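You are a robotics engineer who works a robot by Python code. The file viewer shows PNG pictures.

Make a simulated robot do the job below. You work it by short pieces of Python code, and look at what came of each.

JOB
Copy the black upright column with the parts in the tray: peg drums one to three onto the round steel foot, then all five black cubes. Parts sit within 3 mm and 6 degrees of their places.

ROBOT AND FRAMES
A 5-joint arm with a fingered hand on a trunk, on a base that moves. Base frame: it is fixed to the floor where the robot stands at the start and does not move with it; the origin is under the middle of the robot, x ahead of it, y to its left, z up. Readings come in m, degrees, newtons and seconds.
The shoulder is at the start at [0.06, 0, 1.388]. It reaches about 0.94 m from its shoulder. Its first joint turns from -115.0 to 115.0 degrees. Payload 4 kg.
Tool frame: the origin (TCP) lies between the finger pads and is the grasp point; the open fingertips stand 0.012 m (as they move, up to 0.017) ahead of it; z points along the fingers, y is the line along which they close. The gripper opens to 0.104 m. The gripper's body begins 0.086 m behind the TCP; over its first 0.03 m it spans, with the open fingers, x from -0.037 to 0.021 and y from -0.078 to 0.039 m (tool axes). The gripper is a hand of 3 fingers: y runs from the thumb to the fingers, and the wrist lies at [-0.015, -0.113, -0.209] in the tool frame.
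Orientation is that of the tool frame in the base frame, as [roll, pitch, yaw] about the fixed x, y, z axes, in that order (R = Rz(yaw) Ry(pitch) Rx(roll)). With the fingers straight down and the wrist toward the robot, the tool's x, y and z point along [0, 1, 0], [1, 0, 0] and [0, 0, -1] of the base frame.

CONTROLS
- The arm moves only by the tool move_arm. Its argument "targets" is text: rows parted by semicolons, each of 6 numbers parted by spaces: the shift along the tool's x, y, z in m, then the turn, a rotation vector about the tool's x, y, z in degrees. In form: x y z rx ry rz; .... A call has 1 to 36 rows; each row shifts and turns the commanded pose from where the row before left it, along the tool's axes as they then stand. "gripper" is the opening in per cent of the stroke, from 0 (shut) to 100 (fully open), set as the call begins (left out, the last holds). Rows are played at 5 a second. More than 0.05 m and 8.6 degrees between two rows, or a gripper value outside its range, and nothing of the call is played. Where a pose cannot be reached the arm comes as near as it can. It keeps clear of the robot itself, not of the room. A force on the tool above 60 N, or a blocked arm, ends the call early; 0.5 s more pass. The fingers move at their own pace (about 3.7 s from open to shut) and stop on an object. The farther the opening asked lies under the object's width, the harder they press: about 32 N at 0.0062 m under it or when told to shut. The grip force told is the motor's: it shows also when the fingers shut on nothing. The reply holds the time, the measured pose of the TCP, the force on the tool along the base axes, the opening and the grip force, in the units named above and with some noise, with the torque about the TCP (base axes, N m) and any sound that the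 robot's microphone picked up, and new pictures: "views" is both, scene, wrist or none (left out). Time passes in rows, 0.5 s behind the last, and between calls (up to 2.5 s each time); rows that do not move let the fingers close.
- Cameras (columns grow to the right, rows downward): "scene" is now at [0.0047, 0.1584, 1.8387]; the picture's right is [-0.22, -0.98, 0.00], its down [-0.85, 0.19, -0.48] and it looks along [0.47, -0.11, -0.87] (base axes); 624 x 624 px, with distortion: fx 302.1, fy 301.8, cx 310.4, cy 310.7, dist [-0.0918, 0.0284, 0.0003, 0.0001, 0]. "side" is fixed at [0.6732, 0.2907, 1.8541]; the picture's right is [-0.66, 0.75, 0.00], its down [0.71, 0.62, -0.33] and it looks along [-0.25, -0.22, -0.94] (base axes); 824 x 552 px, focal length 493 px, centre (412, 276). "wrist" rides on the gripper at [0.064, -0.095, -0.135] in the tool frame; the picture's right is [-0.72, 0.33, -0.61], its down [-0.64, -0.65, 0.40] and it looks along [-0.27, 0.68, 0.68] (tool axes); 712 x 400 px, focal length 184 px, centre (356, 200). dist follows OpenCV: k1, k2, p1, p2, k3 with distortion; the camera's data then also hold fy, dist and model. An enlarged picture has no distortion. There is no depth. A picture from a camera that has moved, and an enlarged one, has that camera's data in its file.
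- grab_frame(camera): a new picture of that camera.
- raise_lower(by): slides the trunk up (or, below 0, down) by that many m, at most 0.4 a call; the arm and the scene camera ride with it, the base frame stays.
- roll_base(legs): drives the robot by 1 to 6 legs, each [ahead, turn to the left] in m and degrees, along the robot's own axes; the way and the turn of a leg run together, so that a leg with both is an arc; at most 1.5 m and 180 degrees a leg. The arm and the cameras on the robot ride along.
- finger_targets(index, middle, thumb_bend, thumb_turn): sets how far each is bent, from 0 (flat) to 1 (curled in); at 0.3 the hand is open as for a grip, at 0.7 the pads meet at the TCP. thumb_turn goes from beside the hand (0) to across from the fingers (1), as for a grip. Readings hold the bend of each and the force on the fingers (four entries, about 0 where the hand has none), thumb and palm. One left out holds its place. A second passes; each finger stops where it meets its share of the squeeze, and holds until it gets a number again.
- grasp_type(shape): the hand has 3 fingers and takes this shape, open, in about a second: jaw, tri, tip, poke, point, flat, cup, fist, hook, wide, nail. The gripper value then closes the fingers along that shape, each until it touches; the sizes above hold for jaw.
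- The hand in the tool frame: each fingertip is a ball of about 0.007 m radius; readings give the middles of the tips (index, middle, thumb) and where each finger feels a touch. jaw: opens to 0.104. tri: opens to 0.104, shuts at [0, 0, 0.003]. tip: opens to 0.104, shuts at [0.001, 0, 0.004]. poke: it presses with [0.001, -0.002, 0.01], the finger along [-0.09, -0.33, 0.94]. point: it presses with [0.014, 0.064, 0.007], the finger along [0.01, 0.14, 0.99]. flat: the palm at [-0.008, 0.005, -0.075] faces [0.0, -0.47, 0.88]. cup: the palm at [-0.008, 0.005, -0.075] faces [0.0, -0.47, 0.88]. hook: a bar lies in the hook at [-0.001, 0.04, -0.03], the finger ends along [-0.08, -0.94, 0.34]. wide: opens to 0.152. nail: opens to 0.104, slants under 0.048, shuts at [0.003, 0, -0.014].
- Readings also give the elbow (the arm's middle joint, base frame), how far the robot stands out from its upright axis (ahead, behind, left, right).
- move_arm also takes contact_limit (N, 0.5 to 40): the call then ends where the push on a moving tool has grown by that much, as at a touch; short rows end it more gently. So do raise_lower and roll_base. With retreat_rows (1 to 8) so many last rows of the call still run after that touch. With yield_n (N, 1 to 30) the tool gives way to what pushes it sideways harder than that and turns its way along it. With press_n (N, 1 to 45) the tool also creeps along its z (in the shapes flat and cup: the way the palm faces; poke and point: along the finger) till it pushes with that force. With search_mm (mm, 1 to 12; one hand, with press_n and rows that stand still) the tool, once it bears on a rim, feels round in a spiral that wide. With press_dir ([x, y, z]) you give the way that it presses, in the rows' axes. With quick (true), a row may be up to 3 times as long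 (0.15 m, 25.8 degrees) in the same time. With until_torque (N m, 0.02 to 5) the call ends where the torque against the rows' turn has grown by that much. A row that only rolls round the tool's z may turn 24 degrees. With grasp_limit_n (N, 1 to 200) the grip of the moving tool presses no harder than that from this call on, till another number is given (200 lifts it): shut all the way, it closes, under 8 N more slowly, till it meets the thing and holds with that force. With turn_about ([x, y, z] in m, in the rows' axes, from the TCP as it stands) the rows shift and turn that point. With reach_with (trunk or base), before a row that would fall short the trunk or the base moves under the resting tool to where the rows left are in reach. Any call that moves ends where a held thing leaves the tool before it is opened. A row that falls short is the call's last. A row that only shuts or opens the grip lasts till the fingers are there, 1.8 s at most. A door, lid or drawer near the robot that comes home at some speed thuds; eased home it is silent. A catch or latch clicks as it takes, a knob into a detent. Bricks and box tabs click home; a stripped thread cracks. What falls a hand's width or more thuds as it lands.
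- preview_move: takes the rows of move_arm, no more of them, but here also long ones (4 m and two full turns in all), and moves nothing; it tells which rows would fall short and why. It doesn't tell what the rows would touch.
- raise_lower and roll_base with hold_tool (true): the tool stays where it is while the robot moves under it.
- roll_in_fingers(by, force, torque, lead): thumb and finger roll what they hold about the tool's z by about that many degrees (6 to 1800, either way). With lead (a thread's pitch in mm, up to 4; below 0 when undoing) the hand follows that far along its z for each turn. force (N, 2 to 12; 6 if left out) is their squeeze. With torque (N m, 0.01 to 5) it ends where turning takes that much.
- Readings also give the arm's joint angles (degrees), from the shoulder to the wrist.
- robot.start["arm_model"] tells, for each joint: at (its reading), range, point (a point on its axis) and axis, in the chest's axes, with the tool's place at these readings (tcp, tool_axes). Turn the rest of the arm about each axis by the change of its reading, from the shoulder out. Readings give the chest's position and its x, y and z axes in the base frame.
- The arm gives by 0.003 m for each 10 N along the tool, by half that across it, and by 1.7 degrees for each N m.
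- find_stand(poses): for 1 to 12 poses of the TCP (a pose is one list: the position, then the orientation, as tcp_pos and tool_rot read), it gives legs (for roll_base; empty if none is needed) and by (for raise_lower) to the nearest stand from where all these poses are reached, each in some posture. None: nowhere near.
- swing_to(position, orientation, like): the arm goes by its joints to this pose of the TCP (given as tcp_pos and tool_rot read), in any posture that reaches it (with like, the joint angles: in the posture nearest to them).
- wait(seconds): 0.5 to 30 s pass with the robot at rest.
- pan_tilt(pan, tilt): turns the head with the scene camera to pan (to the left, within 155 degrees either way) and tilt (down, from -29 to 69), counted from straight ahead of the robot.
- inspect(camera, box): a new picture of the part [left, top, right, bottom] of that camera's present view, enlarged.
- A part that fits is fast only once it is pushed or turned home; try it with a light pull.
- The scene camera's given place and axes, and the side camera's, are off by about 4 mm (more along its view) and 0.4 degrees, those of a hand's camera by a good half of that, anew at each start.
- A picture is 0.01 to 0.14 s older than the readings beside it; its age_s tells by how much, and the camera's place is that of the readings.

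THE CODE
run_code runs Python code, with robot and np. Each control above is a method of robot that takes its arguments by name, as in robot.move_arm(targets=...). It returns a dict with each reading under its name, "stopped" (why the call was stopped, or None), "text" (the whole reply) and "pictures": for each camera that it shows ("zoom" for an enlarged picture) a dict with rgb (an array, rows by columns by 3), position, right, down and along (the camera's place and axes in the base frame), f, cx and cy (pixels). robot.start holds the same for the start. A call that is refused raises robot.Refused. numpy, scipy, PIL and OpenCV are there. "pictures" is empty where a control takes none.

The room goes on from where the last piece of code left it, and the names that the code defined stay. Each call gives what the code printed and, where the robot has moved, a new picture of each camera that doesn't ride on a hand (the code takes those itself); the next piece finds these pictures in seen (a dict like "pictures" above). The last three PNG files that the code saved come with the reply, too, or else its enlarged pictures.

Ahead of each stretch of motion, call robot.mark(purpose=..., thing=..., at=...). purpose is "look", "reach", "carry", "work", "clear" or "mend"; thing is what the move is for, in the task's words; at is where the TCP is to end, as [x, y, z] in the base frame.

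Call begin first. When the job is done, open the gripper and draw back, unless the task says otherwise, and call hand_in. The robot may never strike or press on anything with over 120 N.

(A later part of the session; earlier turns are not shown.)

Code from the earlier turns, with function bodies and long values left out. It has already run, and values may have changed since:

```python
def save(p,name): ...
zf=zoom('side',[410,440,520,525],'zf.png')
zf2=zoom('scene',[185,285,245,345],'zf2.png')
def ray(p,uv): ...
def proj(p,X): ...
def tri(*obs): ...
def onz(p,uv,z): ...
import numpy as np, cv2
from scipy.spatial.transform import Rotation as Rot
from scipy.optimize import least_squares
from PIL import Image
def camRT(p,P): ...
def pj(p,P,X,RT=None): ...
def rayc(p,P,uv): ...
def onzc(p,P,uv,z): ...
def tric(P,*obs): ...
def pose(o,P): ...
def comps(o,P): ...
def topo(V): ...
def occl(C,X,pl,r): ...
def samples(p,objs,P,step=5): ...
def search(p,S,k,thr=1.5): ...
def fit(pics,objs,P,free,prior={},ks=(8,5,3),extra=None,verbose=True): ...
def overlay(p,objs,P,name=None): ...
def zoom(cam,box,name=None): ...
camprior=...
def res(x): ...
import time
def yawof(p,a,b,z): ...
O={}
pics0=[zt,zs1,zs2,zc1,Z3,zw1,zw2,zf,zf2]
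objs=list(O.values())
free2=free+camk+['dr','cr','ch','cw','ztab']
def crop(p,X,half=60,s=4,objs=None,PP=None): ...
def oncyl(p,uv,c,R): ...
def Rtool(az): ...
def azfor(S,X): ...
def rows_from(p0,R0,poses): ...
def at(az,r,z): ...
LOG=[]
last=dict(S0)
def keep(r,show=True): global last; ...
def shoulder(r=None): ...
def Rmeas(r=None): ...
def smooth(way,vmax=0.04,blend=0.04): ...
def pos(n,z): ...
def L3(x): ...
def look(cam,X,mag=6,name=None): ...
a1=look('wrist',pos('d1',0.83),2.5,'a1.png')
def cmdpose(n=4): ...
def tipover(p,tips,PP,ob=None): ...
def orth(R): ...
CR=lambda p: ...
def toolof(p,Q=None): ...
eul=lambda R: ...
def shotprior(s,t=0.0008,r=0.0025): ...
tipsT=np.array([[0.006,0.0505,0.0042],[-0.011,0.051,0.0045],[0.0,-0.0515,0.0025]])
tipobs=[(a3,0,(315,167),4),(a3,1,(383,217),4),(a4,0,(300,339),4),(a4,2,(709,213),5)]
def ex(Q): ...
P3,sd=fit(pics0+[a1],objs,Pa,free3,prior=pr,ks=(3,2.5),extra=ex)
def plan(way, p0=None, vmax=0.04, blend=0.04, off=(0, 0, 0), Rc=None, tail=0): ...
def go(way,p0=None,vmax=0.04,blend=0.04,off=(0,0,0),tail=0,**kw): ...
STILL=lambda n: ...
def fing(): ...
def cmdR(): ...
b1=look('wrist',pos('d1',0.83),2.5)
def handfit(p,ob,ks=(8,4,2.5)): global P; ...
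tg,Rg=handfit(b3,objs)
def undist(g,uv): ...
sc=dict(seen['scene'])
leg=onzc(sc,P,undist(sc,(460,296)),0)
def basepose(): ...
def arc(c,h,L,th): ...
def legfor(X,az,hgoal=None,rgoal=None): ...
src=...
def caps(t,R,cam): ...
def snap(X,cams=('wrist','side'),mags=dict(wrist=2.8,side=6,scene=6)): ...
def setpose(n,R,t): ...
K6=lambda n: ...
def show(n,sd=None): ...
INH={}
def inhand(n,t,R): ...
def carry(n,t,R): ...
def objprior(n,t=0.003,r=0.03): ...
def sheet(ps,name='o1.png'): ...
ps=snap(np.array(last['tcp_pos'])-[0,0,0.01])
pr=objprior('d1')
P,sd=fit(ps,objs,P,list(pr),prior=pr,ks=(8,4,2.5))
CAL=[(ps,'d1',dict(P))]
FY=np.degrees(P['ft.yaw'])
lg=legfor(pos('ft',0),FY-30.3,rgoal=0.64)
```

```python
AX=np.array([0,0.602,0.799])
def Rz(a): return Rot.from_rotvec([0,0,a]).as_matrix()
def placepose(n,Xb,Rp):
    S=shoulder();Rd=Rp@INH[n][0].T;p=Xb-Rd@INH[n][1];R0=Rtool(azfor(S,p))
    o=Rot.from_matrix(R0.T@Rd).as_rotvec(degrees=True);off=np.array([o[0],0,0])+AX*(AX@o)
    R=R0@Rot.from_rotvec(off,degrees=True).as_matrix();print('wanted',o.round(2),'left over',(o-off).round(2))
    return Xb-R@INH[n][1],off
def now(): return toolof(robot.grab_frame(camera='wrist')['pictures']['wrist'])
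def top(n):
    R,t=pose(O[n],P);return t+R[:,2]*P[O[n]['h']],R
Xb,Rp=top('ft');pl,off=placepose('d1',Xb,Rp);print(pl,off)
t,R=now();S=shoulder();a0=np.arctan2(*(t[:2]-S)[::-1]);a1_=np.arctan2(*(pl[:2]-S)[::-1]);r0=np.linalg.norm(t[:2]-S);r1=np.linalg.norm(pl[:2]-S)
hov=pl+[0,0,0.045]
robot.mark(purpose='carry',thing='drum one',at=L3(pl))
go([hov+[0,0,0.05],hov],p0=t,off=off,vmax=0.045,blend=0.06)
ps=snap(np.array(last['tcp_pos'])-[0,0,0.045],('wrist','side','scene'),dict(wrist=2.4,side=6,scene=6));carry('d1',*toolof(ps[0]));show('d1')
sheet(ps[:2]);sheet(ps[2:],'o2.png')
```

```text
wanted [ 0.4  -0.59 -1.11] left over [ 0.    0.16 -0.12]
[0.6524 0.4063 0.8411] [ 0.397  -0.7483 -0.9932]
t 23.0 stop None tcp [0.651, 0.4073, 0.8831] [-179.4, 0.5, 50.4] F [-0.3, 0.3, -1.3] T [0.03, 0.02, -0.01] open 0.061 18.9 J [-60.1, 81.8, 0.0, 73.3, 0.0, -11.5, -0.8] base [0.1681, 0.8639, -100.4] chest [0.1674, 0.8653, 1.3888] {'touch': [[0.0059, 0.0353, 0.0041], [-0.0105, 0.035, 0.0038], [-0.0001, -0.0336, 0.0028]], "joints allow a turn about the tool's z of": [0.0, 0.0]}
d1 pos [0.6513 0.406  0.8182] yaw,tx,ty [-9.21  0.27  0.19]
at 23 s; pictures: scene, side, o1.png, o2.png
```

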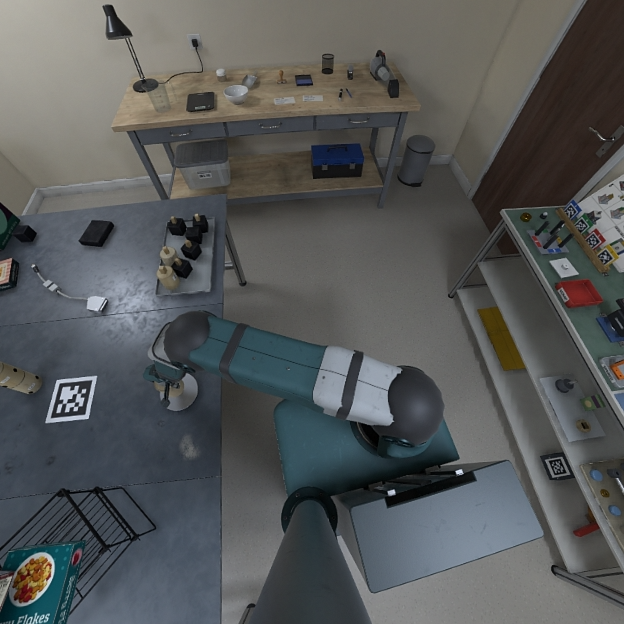

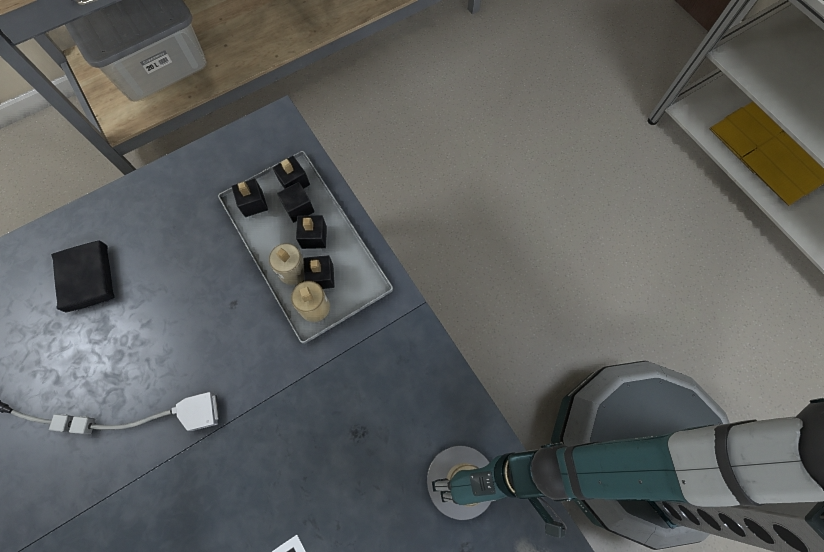

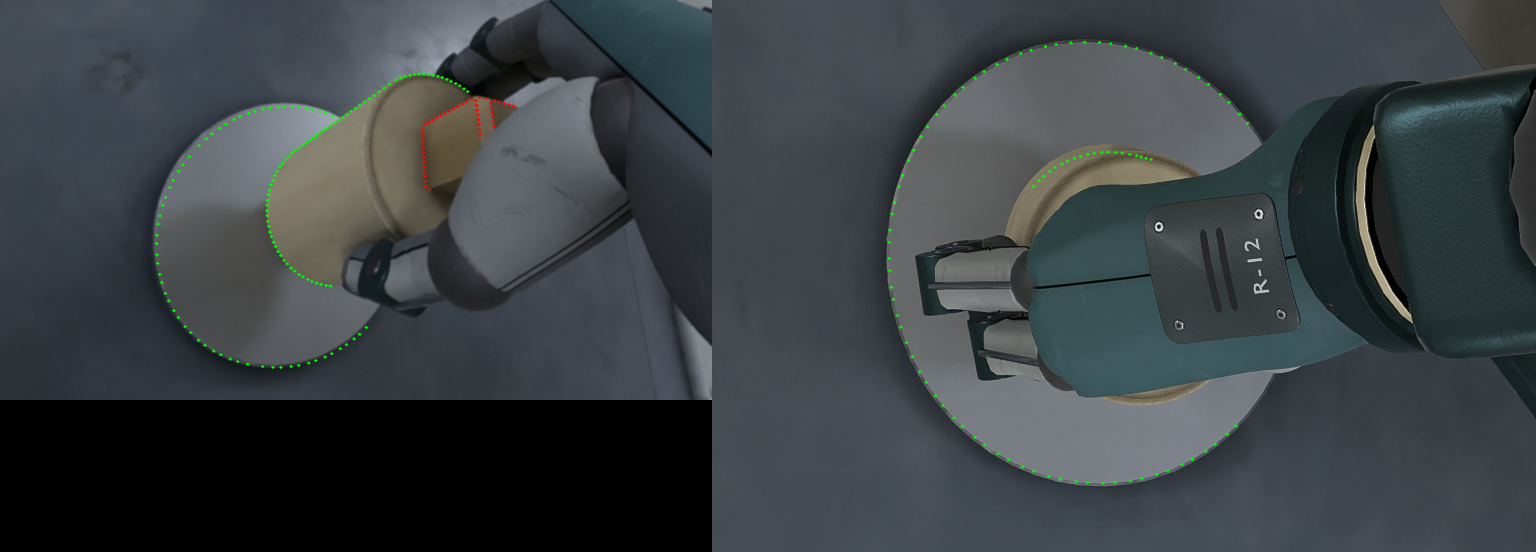

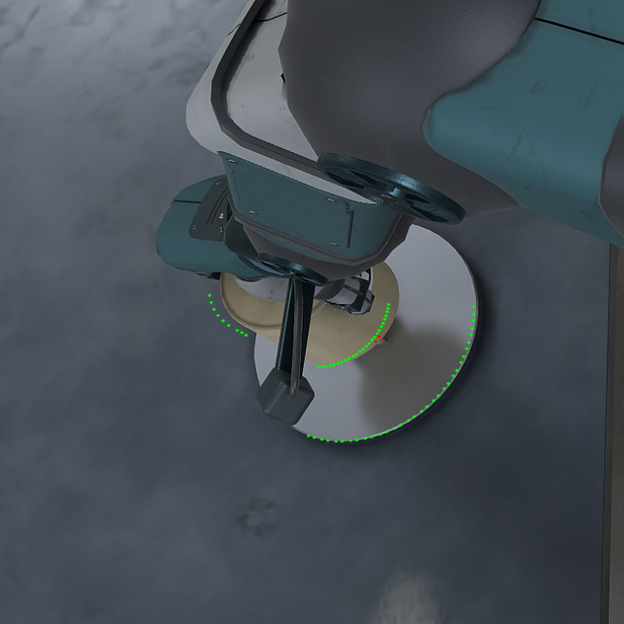

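```python
P.update(zft=P['ztab']+P['fh']-0.0003,fh=0.0003,fr=0.0001,fw=0.137);O['ft']['z']='zft';O['ft']['ph']='ph'
P,sd=fit([zf,zf2],[O['ft']],P,['ft.x','ft.y','ft.yaw','fw','zft'],ks=(4,2.5));show('ft');print(P['fw'])
def joint(ps,n,others=(),ks=(12,7,4,2.5),st=0.004,sr=0.003,tie=0.0004):
    global P
    pr=objprior(n,0.006,0.02)
    for p in ps:
        if 'shot' in p:pr.update(shotprior(p['shot'],st,sr))
    for m in others:pr.update(objprior(m,0.0005,0.005))
    def ex(Q):
        t,R=toolof(ps[0],Q);Ro,to=pose(O[n],Q)
        return (R.T@(to+Ro[:,2]*INH[n][1][2]-t)-INH[n][1]-INH[n][0][:,2]*INH[n][1][2])/tie
    P,sd=fit(ps,objs,P,list(pr),prior=pr,ks=ks,extra=ex);show(n,sd)
    for m in others:show(m)
    for s in set(p['shot'] for p in ps if 'shot' in p):print(s,np.array([P[k] for k in shotprior(s)]))
    return toolof(ps[0],P)
ps[1]['caps']=[];ps[1]['mask']=[[(195,245),(310,228),(365,180),(490,168),(560,110),(824,50),(824,420),(600,385),(500,385),(440,396),(360,402),(250,390),(195,320)]]
ps[2]['caps']=[];ps[2]['mask']=[[(150,0),(624,0),(624,260),(420,232),(385,272),(382,322),(315,322),(318,420),(290,435),(250,405),(275,310),(235,298),(222,282),(150,275)]]
t,R=joint(ps,'d1');inhand('d1',t,R)
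sheet(ps[:2]);sheet(ps[2:],'o2.png')
```

```text
n 483 med 0.057 p90 0.27
ft pos [0.652  0.4044 0.7739] yaw,tx,ty [-9.01  0.    0.  ] 
0.13760635715304995
n 402 med 0.25 p90 0.92
d1 pos [0.6503 0.403  0.8171] yaw,tx,ty [-9.43  0.22  0.29] ('sd', array([0.0001, 0.0001, 0.0004, 0.0147, 0.0024, 0.0024]))
w8 [-0.0008 -0.0029 -0.001  -0.0009  0.0021  0.0003]
s8 [ 0.0044 -0.0035 -0.0038 -0.0015 -0.001   0.0002]
in hand: bottom [-0.0006  0.0013  0.0665] axis [-0.0105 -0.0073 -0.9999] yaw 30.08
at 23 s; pictures: o1.png, o2.png
```

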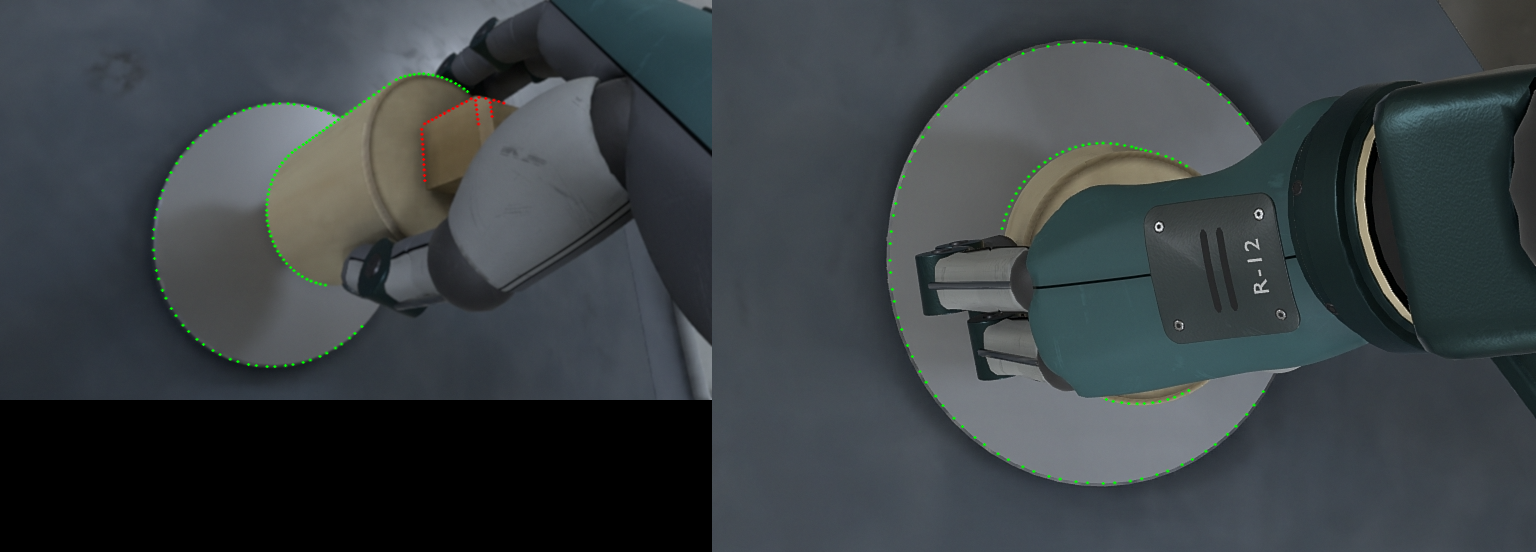

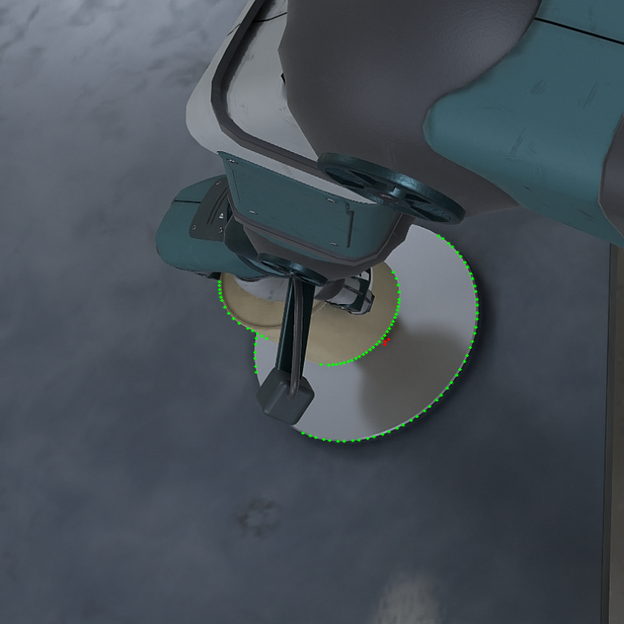

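```python
def lower(n,below,t,over=0.0015,limit=7,**kw):
    Xb,Rp=top(below);Ro,to=pose(O[n],P);d=Xb-to;up=Rp[:,2]
    print('shift',d.round(4))
    return go([t+d+up*min(0.037,-d[2]-0.001),t+d-up*over],p0=t,off=None,vmax=0.005,blend=0.003,contact_limit=limit,**kw)
lower('d1','ft',t);fing()
tn,Rn=now();print(tn,eul(Rn),'expected',toolof(ps[0])[0]+top('ft')[0]-pose(O['d1'],P)[1])
ps=snap(pos('ft',0.80),('wrist','side','scene'),dict(wrist=2.2,side=6,scene=6));carry('d1',*toolof(ps[0]));show('d1')
sheet(ps[:2]);sheet(ps[2:],'o2.png')
```

```text
shift [ 0.0018  0.0014 -0.043 ]
t 25.6 stop None tcp [0.6539, 0.4065, 0.8403] [-179.6, 0.6, 50.7] F [-1.3, 1.0, 0.8] T [0.04, 0.08, -0.02] open 0.0611 20.3 J [-60.3, 89.3, 0.0, 65.3, 0.0, -11.2, -0.9] base [0.1681, 0.8639, -100.4] chest [0.1674, 0.8654, 1.3888] {'touch': [[0.0052, 0.0344, 0.004], [-0.0101, 0.0351, 0.004], [-0.0014, -0.0337, 0.0031]], "joints allow a turn about the tool's z of": [0.0, 0.0]}
tips [[0.0059, 0.0395, 0.0042], [-0.0112, 0.039, 0.004], [0.0001, -0.0387, 0.0026]] ff [11.8, 6.6, 0.0, 0.0, 19.9, 0.1] bend [0.45, 0.45, 0.48, 1.0]
[0.6537 0.4057 0.842 ] [-179.44    0.61   50.67] expected [0.6536 0.4088 0.8416]
d1 pos [0.6534 0.4043 0.7755] yaw,tx,ty [-9.26  0.08  0.11]
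at 26 s; pictures: scene, side, o1.png, o2.png
```

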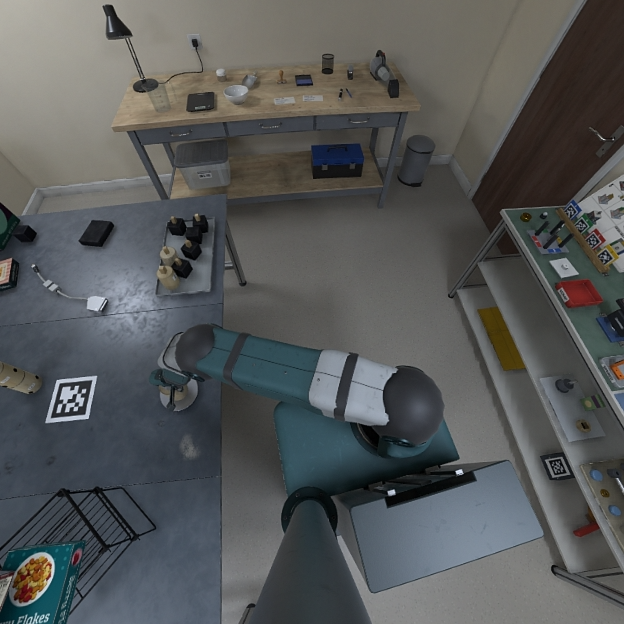

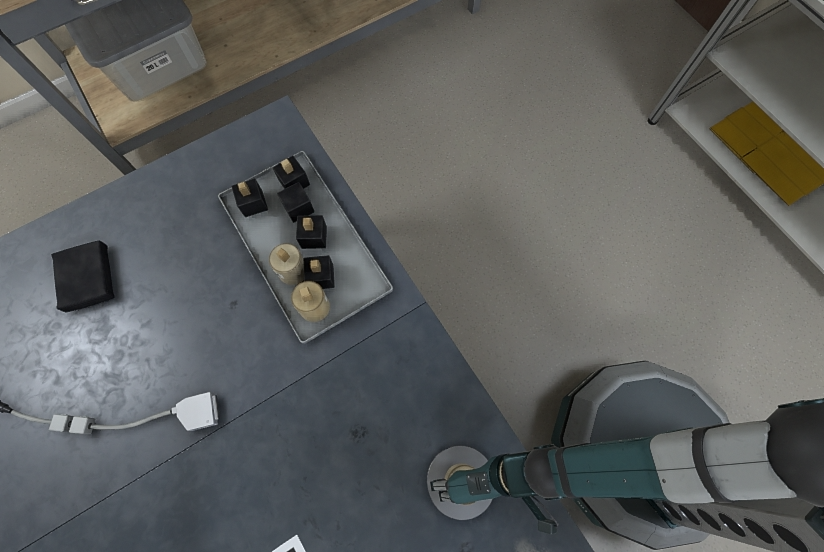

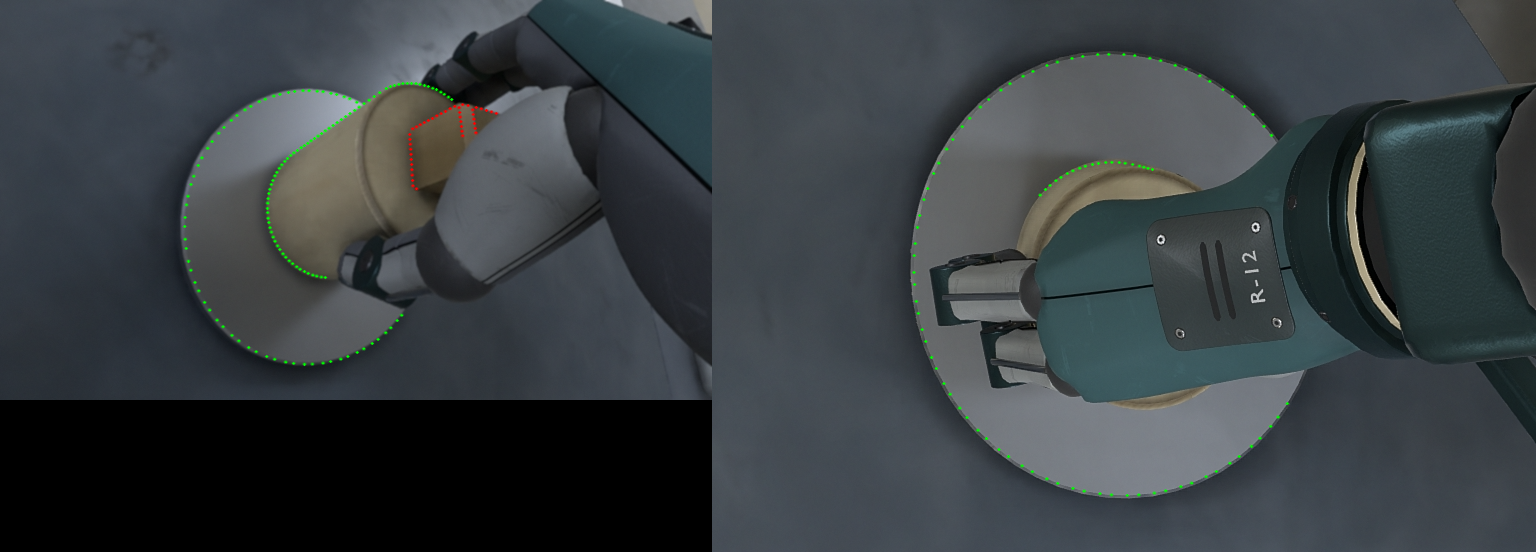

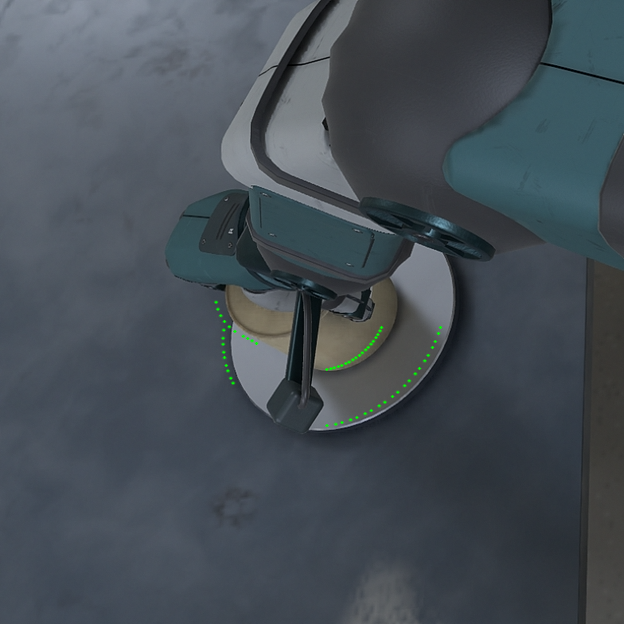

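```python
t,R=joint(ps,'d1');inhand('d1',t,R)
robot.mark(purpose='work',thing='drum one',at=L3(t))
keep(robot.move_arm(targets='0 0 0.0015 0 0 0; 0 0 0.0015 0 0 0',contact_limit=12));fing()
ps=snap(pos('ft',0.80),('wrist','side','scene'),dict(wrist=2.2,side=6,scene=6));carry('d1',*toolof(ps[0]));show('d1')
t,R=joint(ps,'d1');inhand('d1',t,R)
sheet(ps[:2]);sheet(ps[2:],'o2.png')
```

```text
n 335 med 0.247 p90 0.71
d1 pos [0.6523 0.4029 0.7745] yaw,tx,ty [-9.44  0.53  0.79] ('sd', array([0.0001, 0.0002, 0.0004, 0.015 , 0.0038, 0.003 ]))
s9 [ 0.0044 -0.0039 -0.0034 -0.0012 -0.0009  0.0003]
w9 [ 0.0001 -0.0018 -0.0007  0.0004  0.0022  0.0003]
in hand: bottom [-0.0008  0.0005  0.0667] axis [-0.0102  0.0049 -0.9999] yaw 29.89
t 26.2 stop None tcp [0.6527, 0.406, 0.8391] [-180.0, 0.6, 50.6] F [-0.4, -0.2, 3.8] T [-0.06, -0.1, 0.0] open 0.0611 20.2 J [-60.3, 89.5, 0.0, 65.3, 0.0, -11.6, -0.9] base [0.1681, 0.8639, -100.4] chest [0.1669, 0.8658, 1.3889] {'touch': [[0.0049, 0.0351, 0.0039], [-0.0099, 0.0354, 0.0038], [-0.0009, -0.0338, 0.0025]], "joints allow a turn about the tool's z of": [0.0, 0.0]}
tips [[0.0059, 0.0395, 0.0042], [-0.0112, 0.039, 0.004], [0.0001, -0.0387, 0.0026]] ff [12.0, 6.9, 0.1, 0.1, 19.5, 0.0] bend [0.45, 0.45, 0.48, 1.0]
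d1 pos [0.6522 0.4067 0.7733] yaw,tx,ty [-9.44  0.32  0.46] 
n 333 med 0.25 p90 0.81
d1 pos [0.6526 0.4026 0.7731] yaw,tx,ty [-9.55  0.15  0.1 ] ('sd', array([0.0002, 0.0002, 0.0004, 0.0153, 0.0038, 0.0032]))
s10 [ 0.0048 -0.0039 -0.0031 -0.0013 -0.0006  0.0004]
w10 [ 0.0001 -0.0039 -0.0001  0.0006  0.002   0.0002]
in hand: bottom [-0.0007  0.0013  0.0668] axis [-0.0127 -0.0037 -0.9999] yaw 29.76
at 26 s; pictures: scene, side, o1.png, o2.png
```

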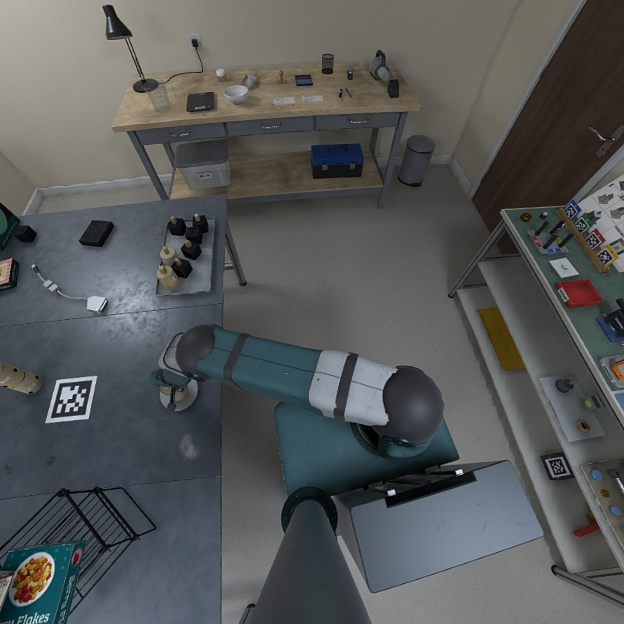

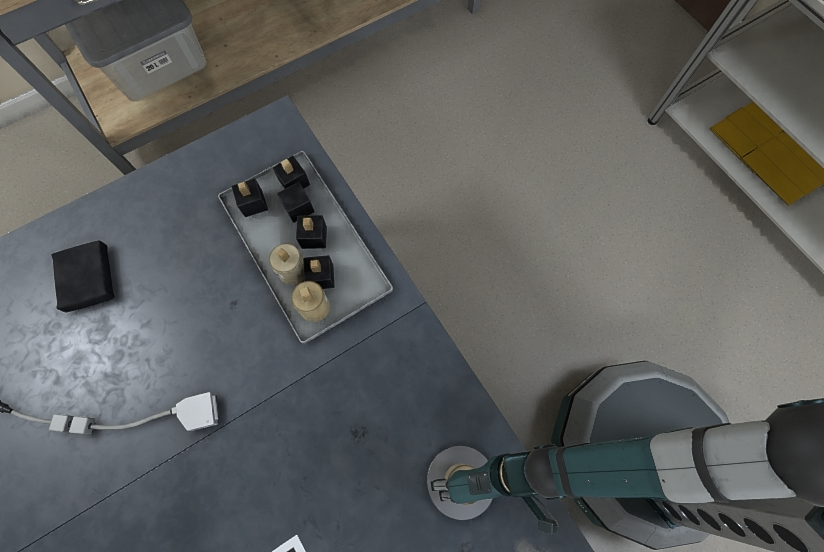

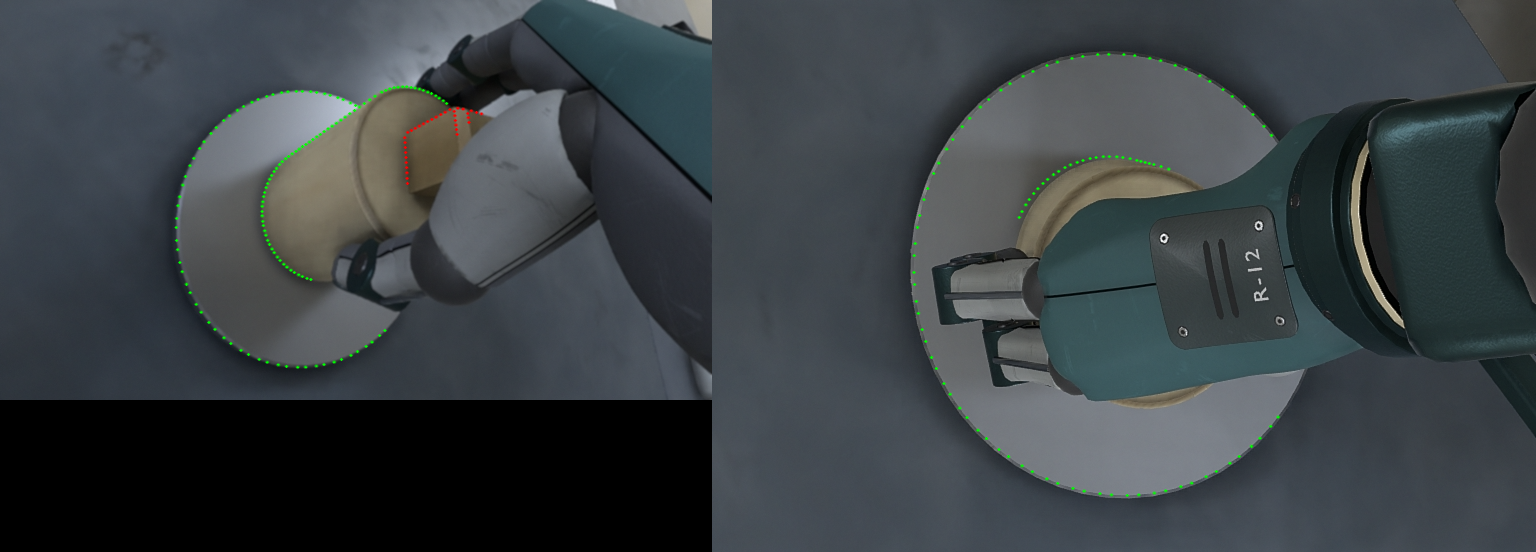

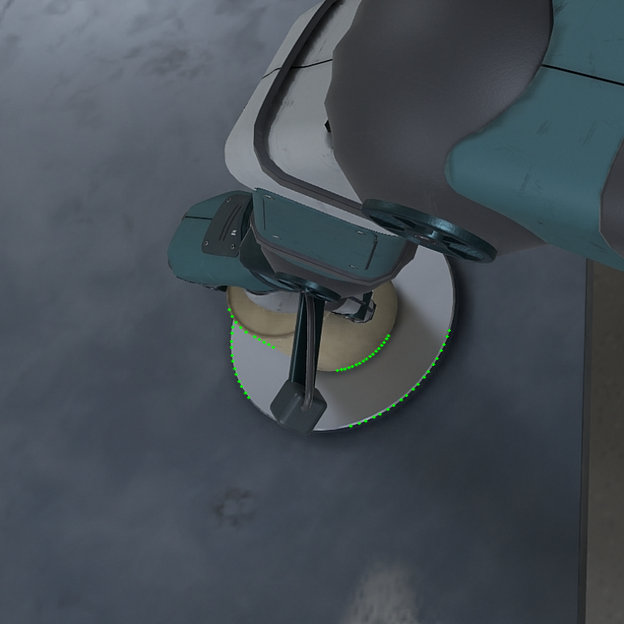

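```python
def release(n,t,rise=0.085,gripper=84):
    robot.mark(purpose='clear',thing=NAME[n],at=L3(t+[0,0,rise]))
    return keep(robot.move_arm(targets=STILL(3)+'; '+plan([t+[0,0,rise]],p0=t,vmax=0.03,off=None),gripper=gripper))
NAME=dict(d1='drum one',d2='drum two',d3='drum three',cA='black cube',cB='black cube',cC='black cube',cD='black cube',cE='black cube')
def drive(X,az,hgoal=-100.5,rgoal=None):
    lg=legfor(X,az,hgoal=hgoal,rgoal=rgoal)
    if abs(lg[1])<0.7:lg=legfor(X,az)
    assert abs(lg[1])<12 and abs(lg[0])<1.0
    keep(robot.roll_base(legs=[lg]));print('stand',basepose(),'az',round(azfor(shoulder(),X),2),'wanted',round(az,2),'r',np.linalg.norm(shoulder()-X[:2]).round(3))
    assert last['stopped'] is None
def gpose(n,depth): 
    X=top(n)[0]-[0,0,depth];return X+0.0012*Rtool(azfor(shoulder(),X))[:,0]
release('d1',t,0.09)
assert last['stopped'] is None and last['opening']>0.08
e1=look('side',pos('ft',0.85),6);e2=look('wrist',pos('ft',0.83),2.8);e2['caps']=caps(*toolof(e2),'wrist');e2['shot']='w%d'%len(LOG)
e3=look('scene',pos('ft',0.83),6);e3['caps']=caps(*toolof(e2),'scene');e3['shot']='s%d'%len(LOG)
robot.mark(purpose='reach',thing='drum two',at=L3(pos('d2',0.833)))
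drive(pos('d2',0),-30)
t,R=now();g=gpose('d2',0.018)
go([g+[0,0,0.07]],p0=t,vmax=0.035)
ps=snap(pos('d2',0.84),('wrist','side'),dict(wrist=2.4,side=6))
f1=look('side',pos('ft',0.85),6);f2=look('scene',pos('ft',0.83),6);f2['shot']='s%d'%len(LOG)
sheet(ps);sheet([f1,f2],'o2.png');sheet([e2,e3],'o3.png')
```

```text
t 29.7 stop None tcp [0.6529, 0.4086, 0.9274] [-179.6, 0.6, 50.9] F [-1.2, 0.1, 0.0] T [0.02, -0.01, 0.02] open 0.0896 0.1 J [-60.5, 74.9, 0.0, 79.5, 0.0, -11.0, -0.9] base [0.1681, 0.8639, -100.4] chest [0.1673, 0.8655, 1.3888] {"joints allow a turn about the tool's z of": [0.0, 0.0]}
leg [ 0.6041 -0.1711] ends (array([0.0581, 0.2713]), np.float64(-100.5), np.float64(0.6144093744244914)) J1 70.5
leg [0.6045 0.    ] ends (array([0.0589, 0.2708]), np.float64(-100.32893238231551), np.float64(0.6132617777099257)) J1 70.32893238231551
t 33.4 stop None tcp [0.5246, -0.2022, 0.9256] [-179.5, 0.4, 49.3] F [0.1, -0.6, -0.2] T [0.02, 0.02, -0.06] open 0.0896 0.1 J [-60.5, 75.0, 0.0, 79.3, 0.0, -10.9, -0.9] base [0.0486, 0.267, -101.9] chest [0.0504, 0.2665, 1.3887] {}
stand (array([0.0504, 0.2665]), np.float64(-101.86505014244294)) az -29.21 wanted -30 r 0.62
t 35.0 stop None tcp [0.5878, -0.0776, 0.9029] [-179.9, 0.1, 61.0] F [-0.8, 0.2, -0.8] T [-0.03, -0.05, 0.05] open 0.0896 0.0 J [-72.9, 77.1, 0.0, 80.9, 0.0, -14.8, 0.1] base [0.0486, 0.2671, -101.8] chest [0.0505, 0.267, 1.3887] {"joints allow a turn about the tool's z of": [0.0, 0.0]}
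at 35 s; pictures: scene, side, o1.png, o2.png, o3.png
```

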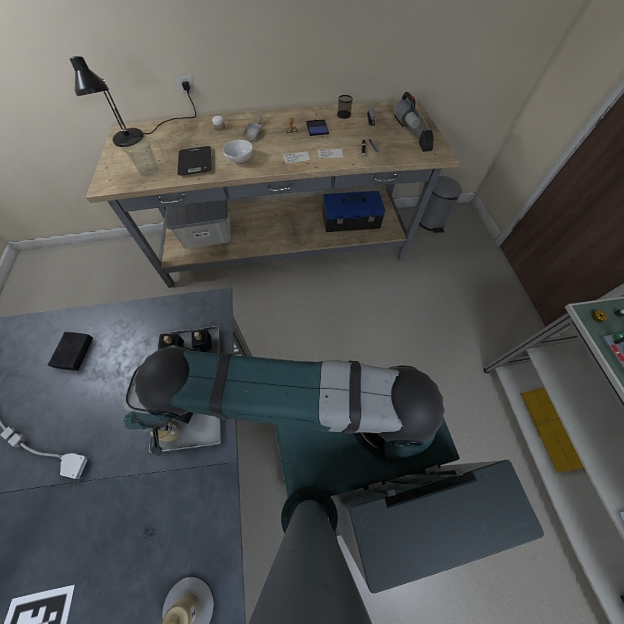

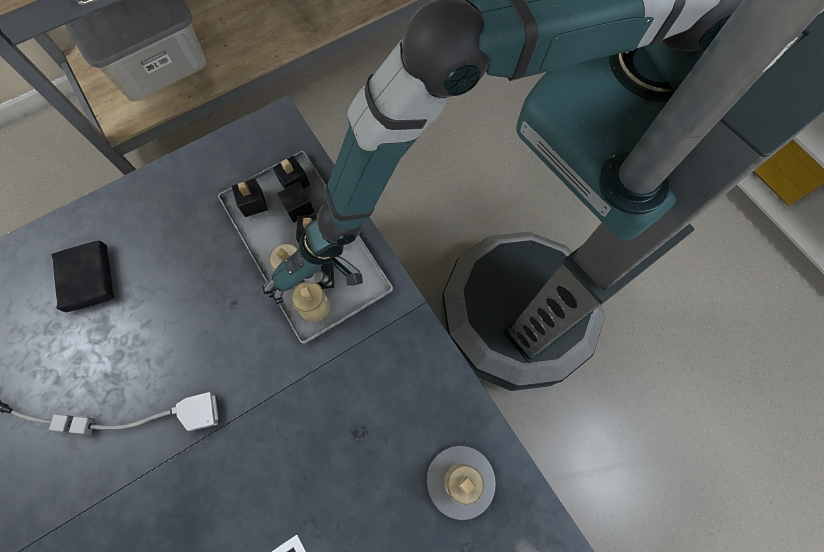

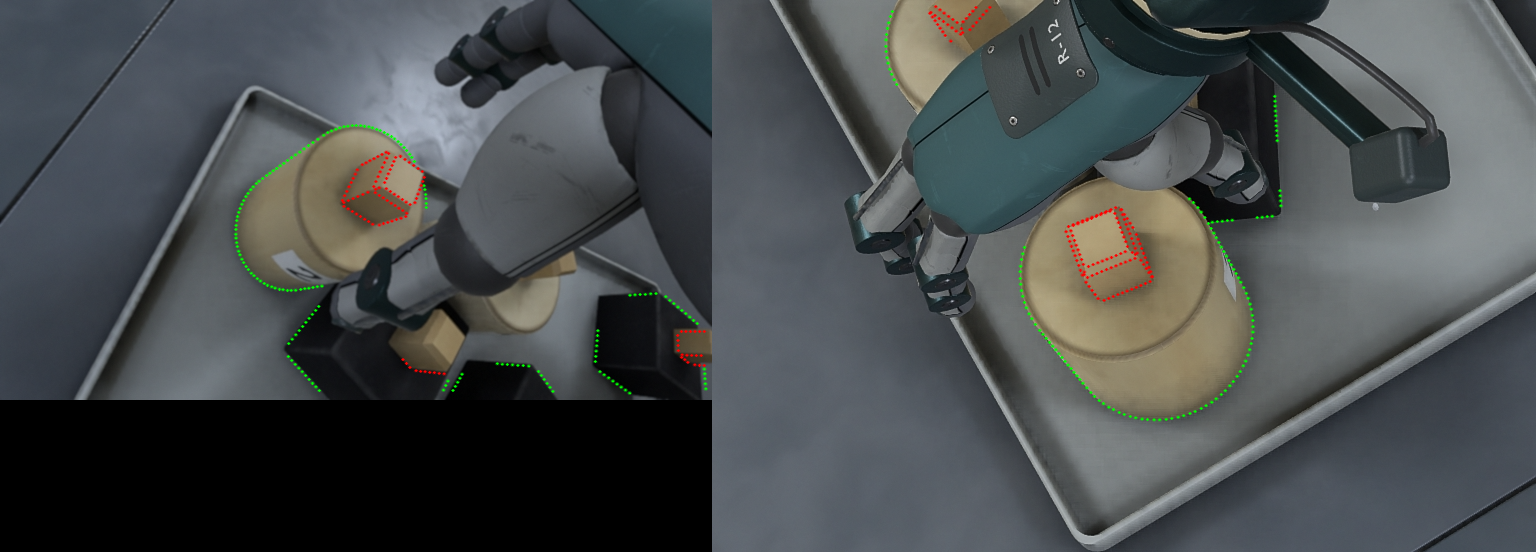

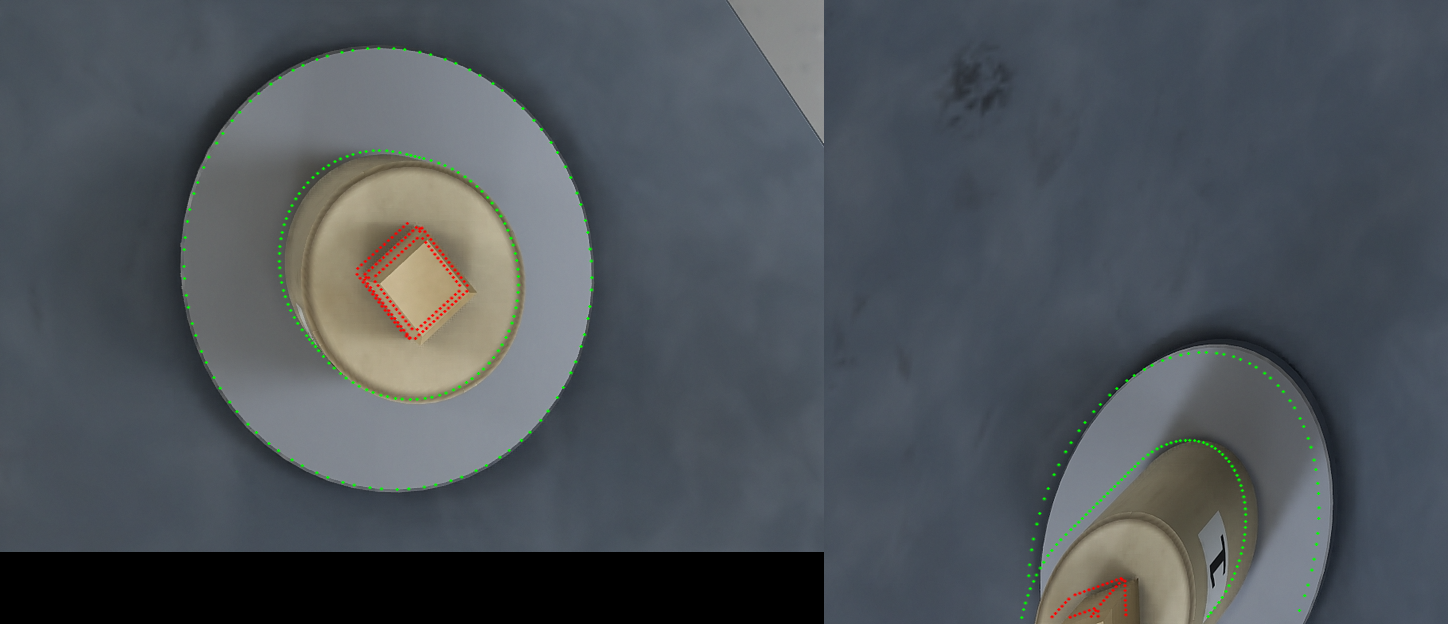

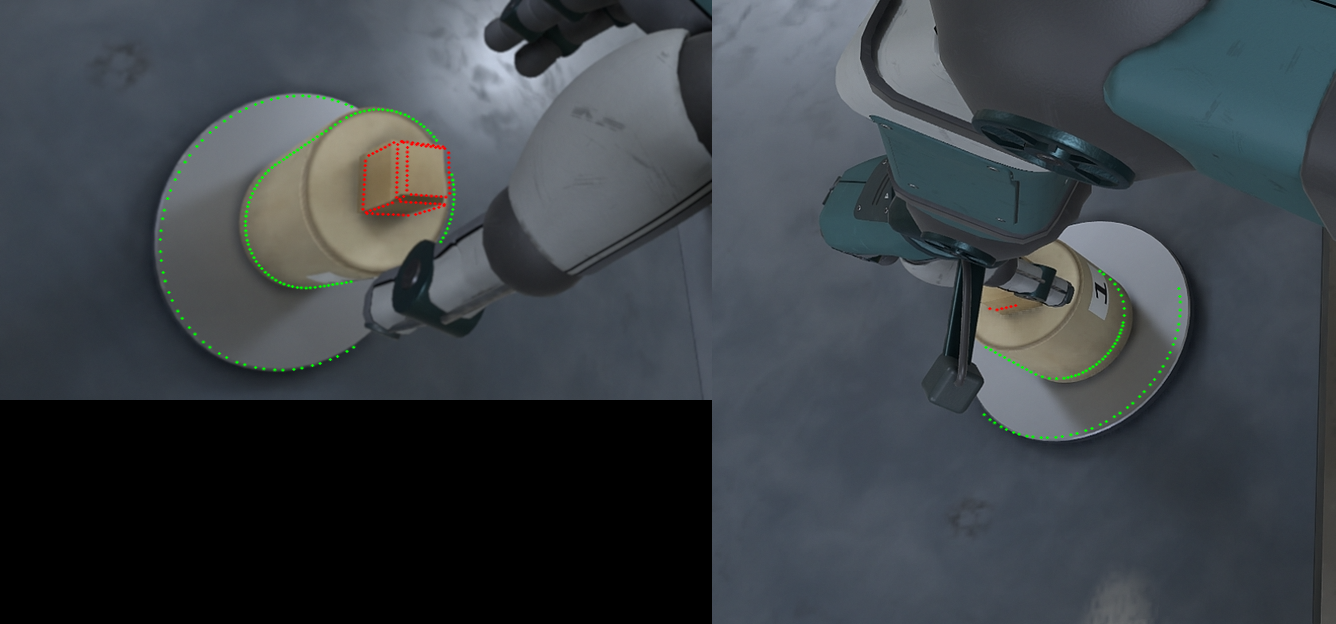

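```python
src=src.replace("        for ci,(V,r) in enumerate(comps(o,P)): al.append","        if 'only' in p and o['name'] not in p['only']:continue\n        for ci,(V,r) in enumerate(comps(o,P)): al.append")
open('vis.py','w').write(src); exec(src)
setpose('d1',*top('ft')[::-1])
P,sd=fit([f1],objs,P,['d1.x','d1.y','d1.yaw'],ks=(5,2.5));show('d1')
for p in (e2,e3,f2,ps[0]):
    P,sd=fit([p],objs,P,list(shotprior(p['shot'])),prior=shotprior(p['shot'],0.004,0.003),ks=(14,8,4,2.5));print(p['shot'],np.array([P[k] for k in shotprior(p['shot'])]))
def clone(n,m,Q):
    o=dict(O[n]);o['name']=m;o['z']=m+'.z'
    for a in ('x','y','yaw','tx','ty'):P[m+'.'+a]=Q.get(n+'.'+a,0)
    P[m+'.z']=Q.get(n+'.z',Q['ztray']);return o
d1t=clone('d1','d1t',P3);d1t['z']='ztray'
d1h=clone('d1','d1h',CAL[0][2])
rest=['d2','d3','cA','cB','cC','cD','cE','ft']
for p in pics0+[a1,b1]:p['only']=rest+['d1t']
for p in CAL[0][0]:p['only']=rest+['d1h']
for p in (e2,e3,f1,f2,ps[0]):p['only']=rest+['d1']
allp=pics0+[a1,b1]+CAL[0][0]+[e2,e3,f1,f2,ps[0]];allo=objs+[d1t,d1h]
pr=dict(camprior)
for s in ('s0','s1',b1['shot'],CAL[0][0][0]['shot'],e2['shot'],ps[0]['shot'],e3['shot'],f2['shot']):pr.update(shotprior(s,0.0012,0.002))
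fr=list(dict.fromkeys([k for k in free2 if k not in('fh','ztab','phf')]+['zft','d1.z','d1t.x','d1t.y','d1t.yaw']+K6('d1h')+list(pr)))
def ex(Q):
    t,R=toolof(a1,Q);X=tipsT@R.T+t;out=[(Q['dh']-0.085)/0.0003]
    for p,i,uv,s in tipobs: out+=list((pj(p,Q,X[i])[0]-uv)/s)
    return out
t0=time.time();P4,sd=fit(allp,allo,P,fr,prior=pr,ks=(3,2.5),extra=ex);print(time.time()-t0)
for k in fr:print(k,round(np.degrees(P4[k]),2) if 'yaw' in k else round(P4[k],4),round(sd.get(k,0),4),end=' | ')
Image.fromarray(np.hstack([overlay(f1,allo,P4),overlay(f2,allo,P4)[72:]])).save('o1.png')
Image.fromarray(crop(e2,pos('ft',0.80),180,3,allo,P4)).save('o2.png')
```

```text
n 352 med 0.199 p90 1.21
d1 pos [0.6524 0.4046 0.7742] yaw,tx,ty [-9.12  0.    0.  ] 
n 275 med 0.367 p90 1.54
w11 [-0.     -0.0017 -0.0026 -0.0029  0.0015 -0.0011]
n 90 med 0.402 p90 1.81
s11 [ 0.0042 -0.0033 -0.003  -0.0008 -0.0008  0.0004]
n 183 med 0.488 p90 1.1
s13 [ 0.0056 -0.0019 -0.0096  0.0034 -0.0034 -0.0017]
n 276 med 0.239 p90 0.52
w13 [-0.0001  0.0008  0.0025 -0.001   0.002  -0.0016]
n 8625 med 0.225 p90 0.62
11.472702980041504
d1.x 0.6527 0.0008 | d1.y 0.4078 0.0009 | d1.yaw -9.0 0.004 | d2.x 0.587 0.0006 | d2.y -0.0796 0.0008 | d2.yaw -25.37 0.004 | d3.x 0.5575 0.0007 | d3.y -0.1804 0.0008 | d3.yaw 4.76 0.0035 | cA.x 0.5251 0.0006 | cA.y -0.1195 0.0008 | cA.yaw -42.71 0.0017 | cB.x 0.464 0.0006 | cB.y -0.2046 0.0008 | cB.yaw 42.68 0.0017 | cC.x 0.4337 0.0007 | cC.y -0.2885 0.0009 | cC.yaw -17.69 0.002 | cD.x 0.39 0.0007 | cD.y -0.3492 0.0009 | cD.yaw -13.45 0.0026 | cE.x 0.4985 0.0008 | cE.y -0.381 0.001 | cE.yaw -28.24 0.0026 | ft.x 0.6523 0.0008 | ft.y 0.4079 0.0009 | ft.yaw -8.98 0.0032 | dw 0.07 0.0001 | dh 0.0854 0.0002 | cwid 0.0594 0.0001 | chh 0.0601 0.0001 | pwd1 0.0231 0.0 | pwd2 0.02 0.0001 | pwc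 0.0171 0.0 | pwf 0.0261 0.0001 | ph 0.0321 0.0001 | ztray 0.7663 0.0012 | fw 0.1384 0.0002 | side.t0 0.0006 0.0009 | side.t1 0.0001 0.0007 | side.t2 -0.0048 0.0015 | side.r0 0.0009 0.0003 | side.r1 -0.0003 0.0005 | side.r2 -0.003 0.0012 | scene.t0 0.0005 0.001 | scene.t1 -0.0007 0.001 | scene.t2 -0.0119 0.0016 | scene.r0 0.0022 0.0007 | scene.r1 0.0057 0.0007 | scene.r2 0.0004 0.0011 | wrist.t0 0.0011 0.0004 | wrist.t1 -0.0026 0.0005 | wrist.t2 0.0018 0.0011 | wrist.r0 -0.0032 0.0011 | wrist.r1 0.0003 0.001 | wrist.r2 -0.0027 0.0011 | dr 0.0021 0.0001 | cr 0.0021 0.0001 | ch 0.0041 0.0001 | cw 0.002 0.0 | zft 0.7729 0.0012 | d1.z 0.7757 0.0012 | d1t.x 0.5281 0.0007 | d1t.y -0.2803 0.0009 | d1t.yaw -2.29 0.0037 | d1h.x 0.528 0.0007 | d1h.y -0.2785 0.0009 | d1h.z 0.9149 0.0011 | d1h.yaw -1.72 0.0052 | d1h.tx 0.0134 0.0013 | d1h.ty -0.0116 0.0009 | s0.t0 -0.0001 0.0006 | s0.t1 -0.0001 0.0006 | s0.t2 -0.0 0.0006 | s0.r0 -0.0002 0.001 | s0.r1 -0.0 0.0012 | s0.r2 0.0006 0.001 | s1.t0 -0.0011 0.0006 | s1.t1 0.0002 0.0006 | s1.t2 -0.001 0.0005 | s1.r0 0.0008 0.0011 | s1.r1 0.0013 0.0011 | s1.r2 0.0006 0.001 | h1.t0 -0.0008 0.0006 | h1.t1 0.0007 0.0006 | h1.t2 -0.0005 0.0005 | h1.r0 -0.0011 0.0011 | h1.r1 -0.0005 0.0012 | h1.r2 -0.0005 0.001 | w5.t0 0.0005 0.0006 | w5.t1 0.0007 0.0006 | w5.t2 -0.0006 0.0005 | w5.r0 0.0003 0.0012 | w5.r1 0.0005 0.0011 | w5.r2 0.0 0.0011 | w11.t0 0.0005 0.0008 | w11.t1 -0.0002 0.0009 | w11.t2 -0.0006 0.0006 | w11.r0 0.002 0.0015 | w11.r1 0.0011 0.0012 | w11.r2 -0.0002 0.0019 | w13.t0 0.0001 0.0005 | w13.t1 0.0011 0.0005 | w13.t2 0.0019 0.0005 | w13.r0 -0.0007 0.001 | w13.r1 0.0006 0.0013 | w13.r2 -0.0009 0.001 | s11.t0 0.0003 0.0011 | s11.t1 -0.0003 0.0011 | s11.t2 -0.0001 0.0011 | s11.r0 -0.0007 0.0012 | s11.r1 -0.0007 0.0013 | s11.r2 0.0001 0.0018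 | s13.t0 0.0012 0.0011 | s13.t1 -0.0005 0.001 | s13.t2 -0.0006 0.001 | s13.r0 0.0009 0.0011 | s13.r1 -0.0012 0.0011 | s13.r2 -0.0013 0.0018 |
at 35 s; pictures: o1.png, o2.png
```

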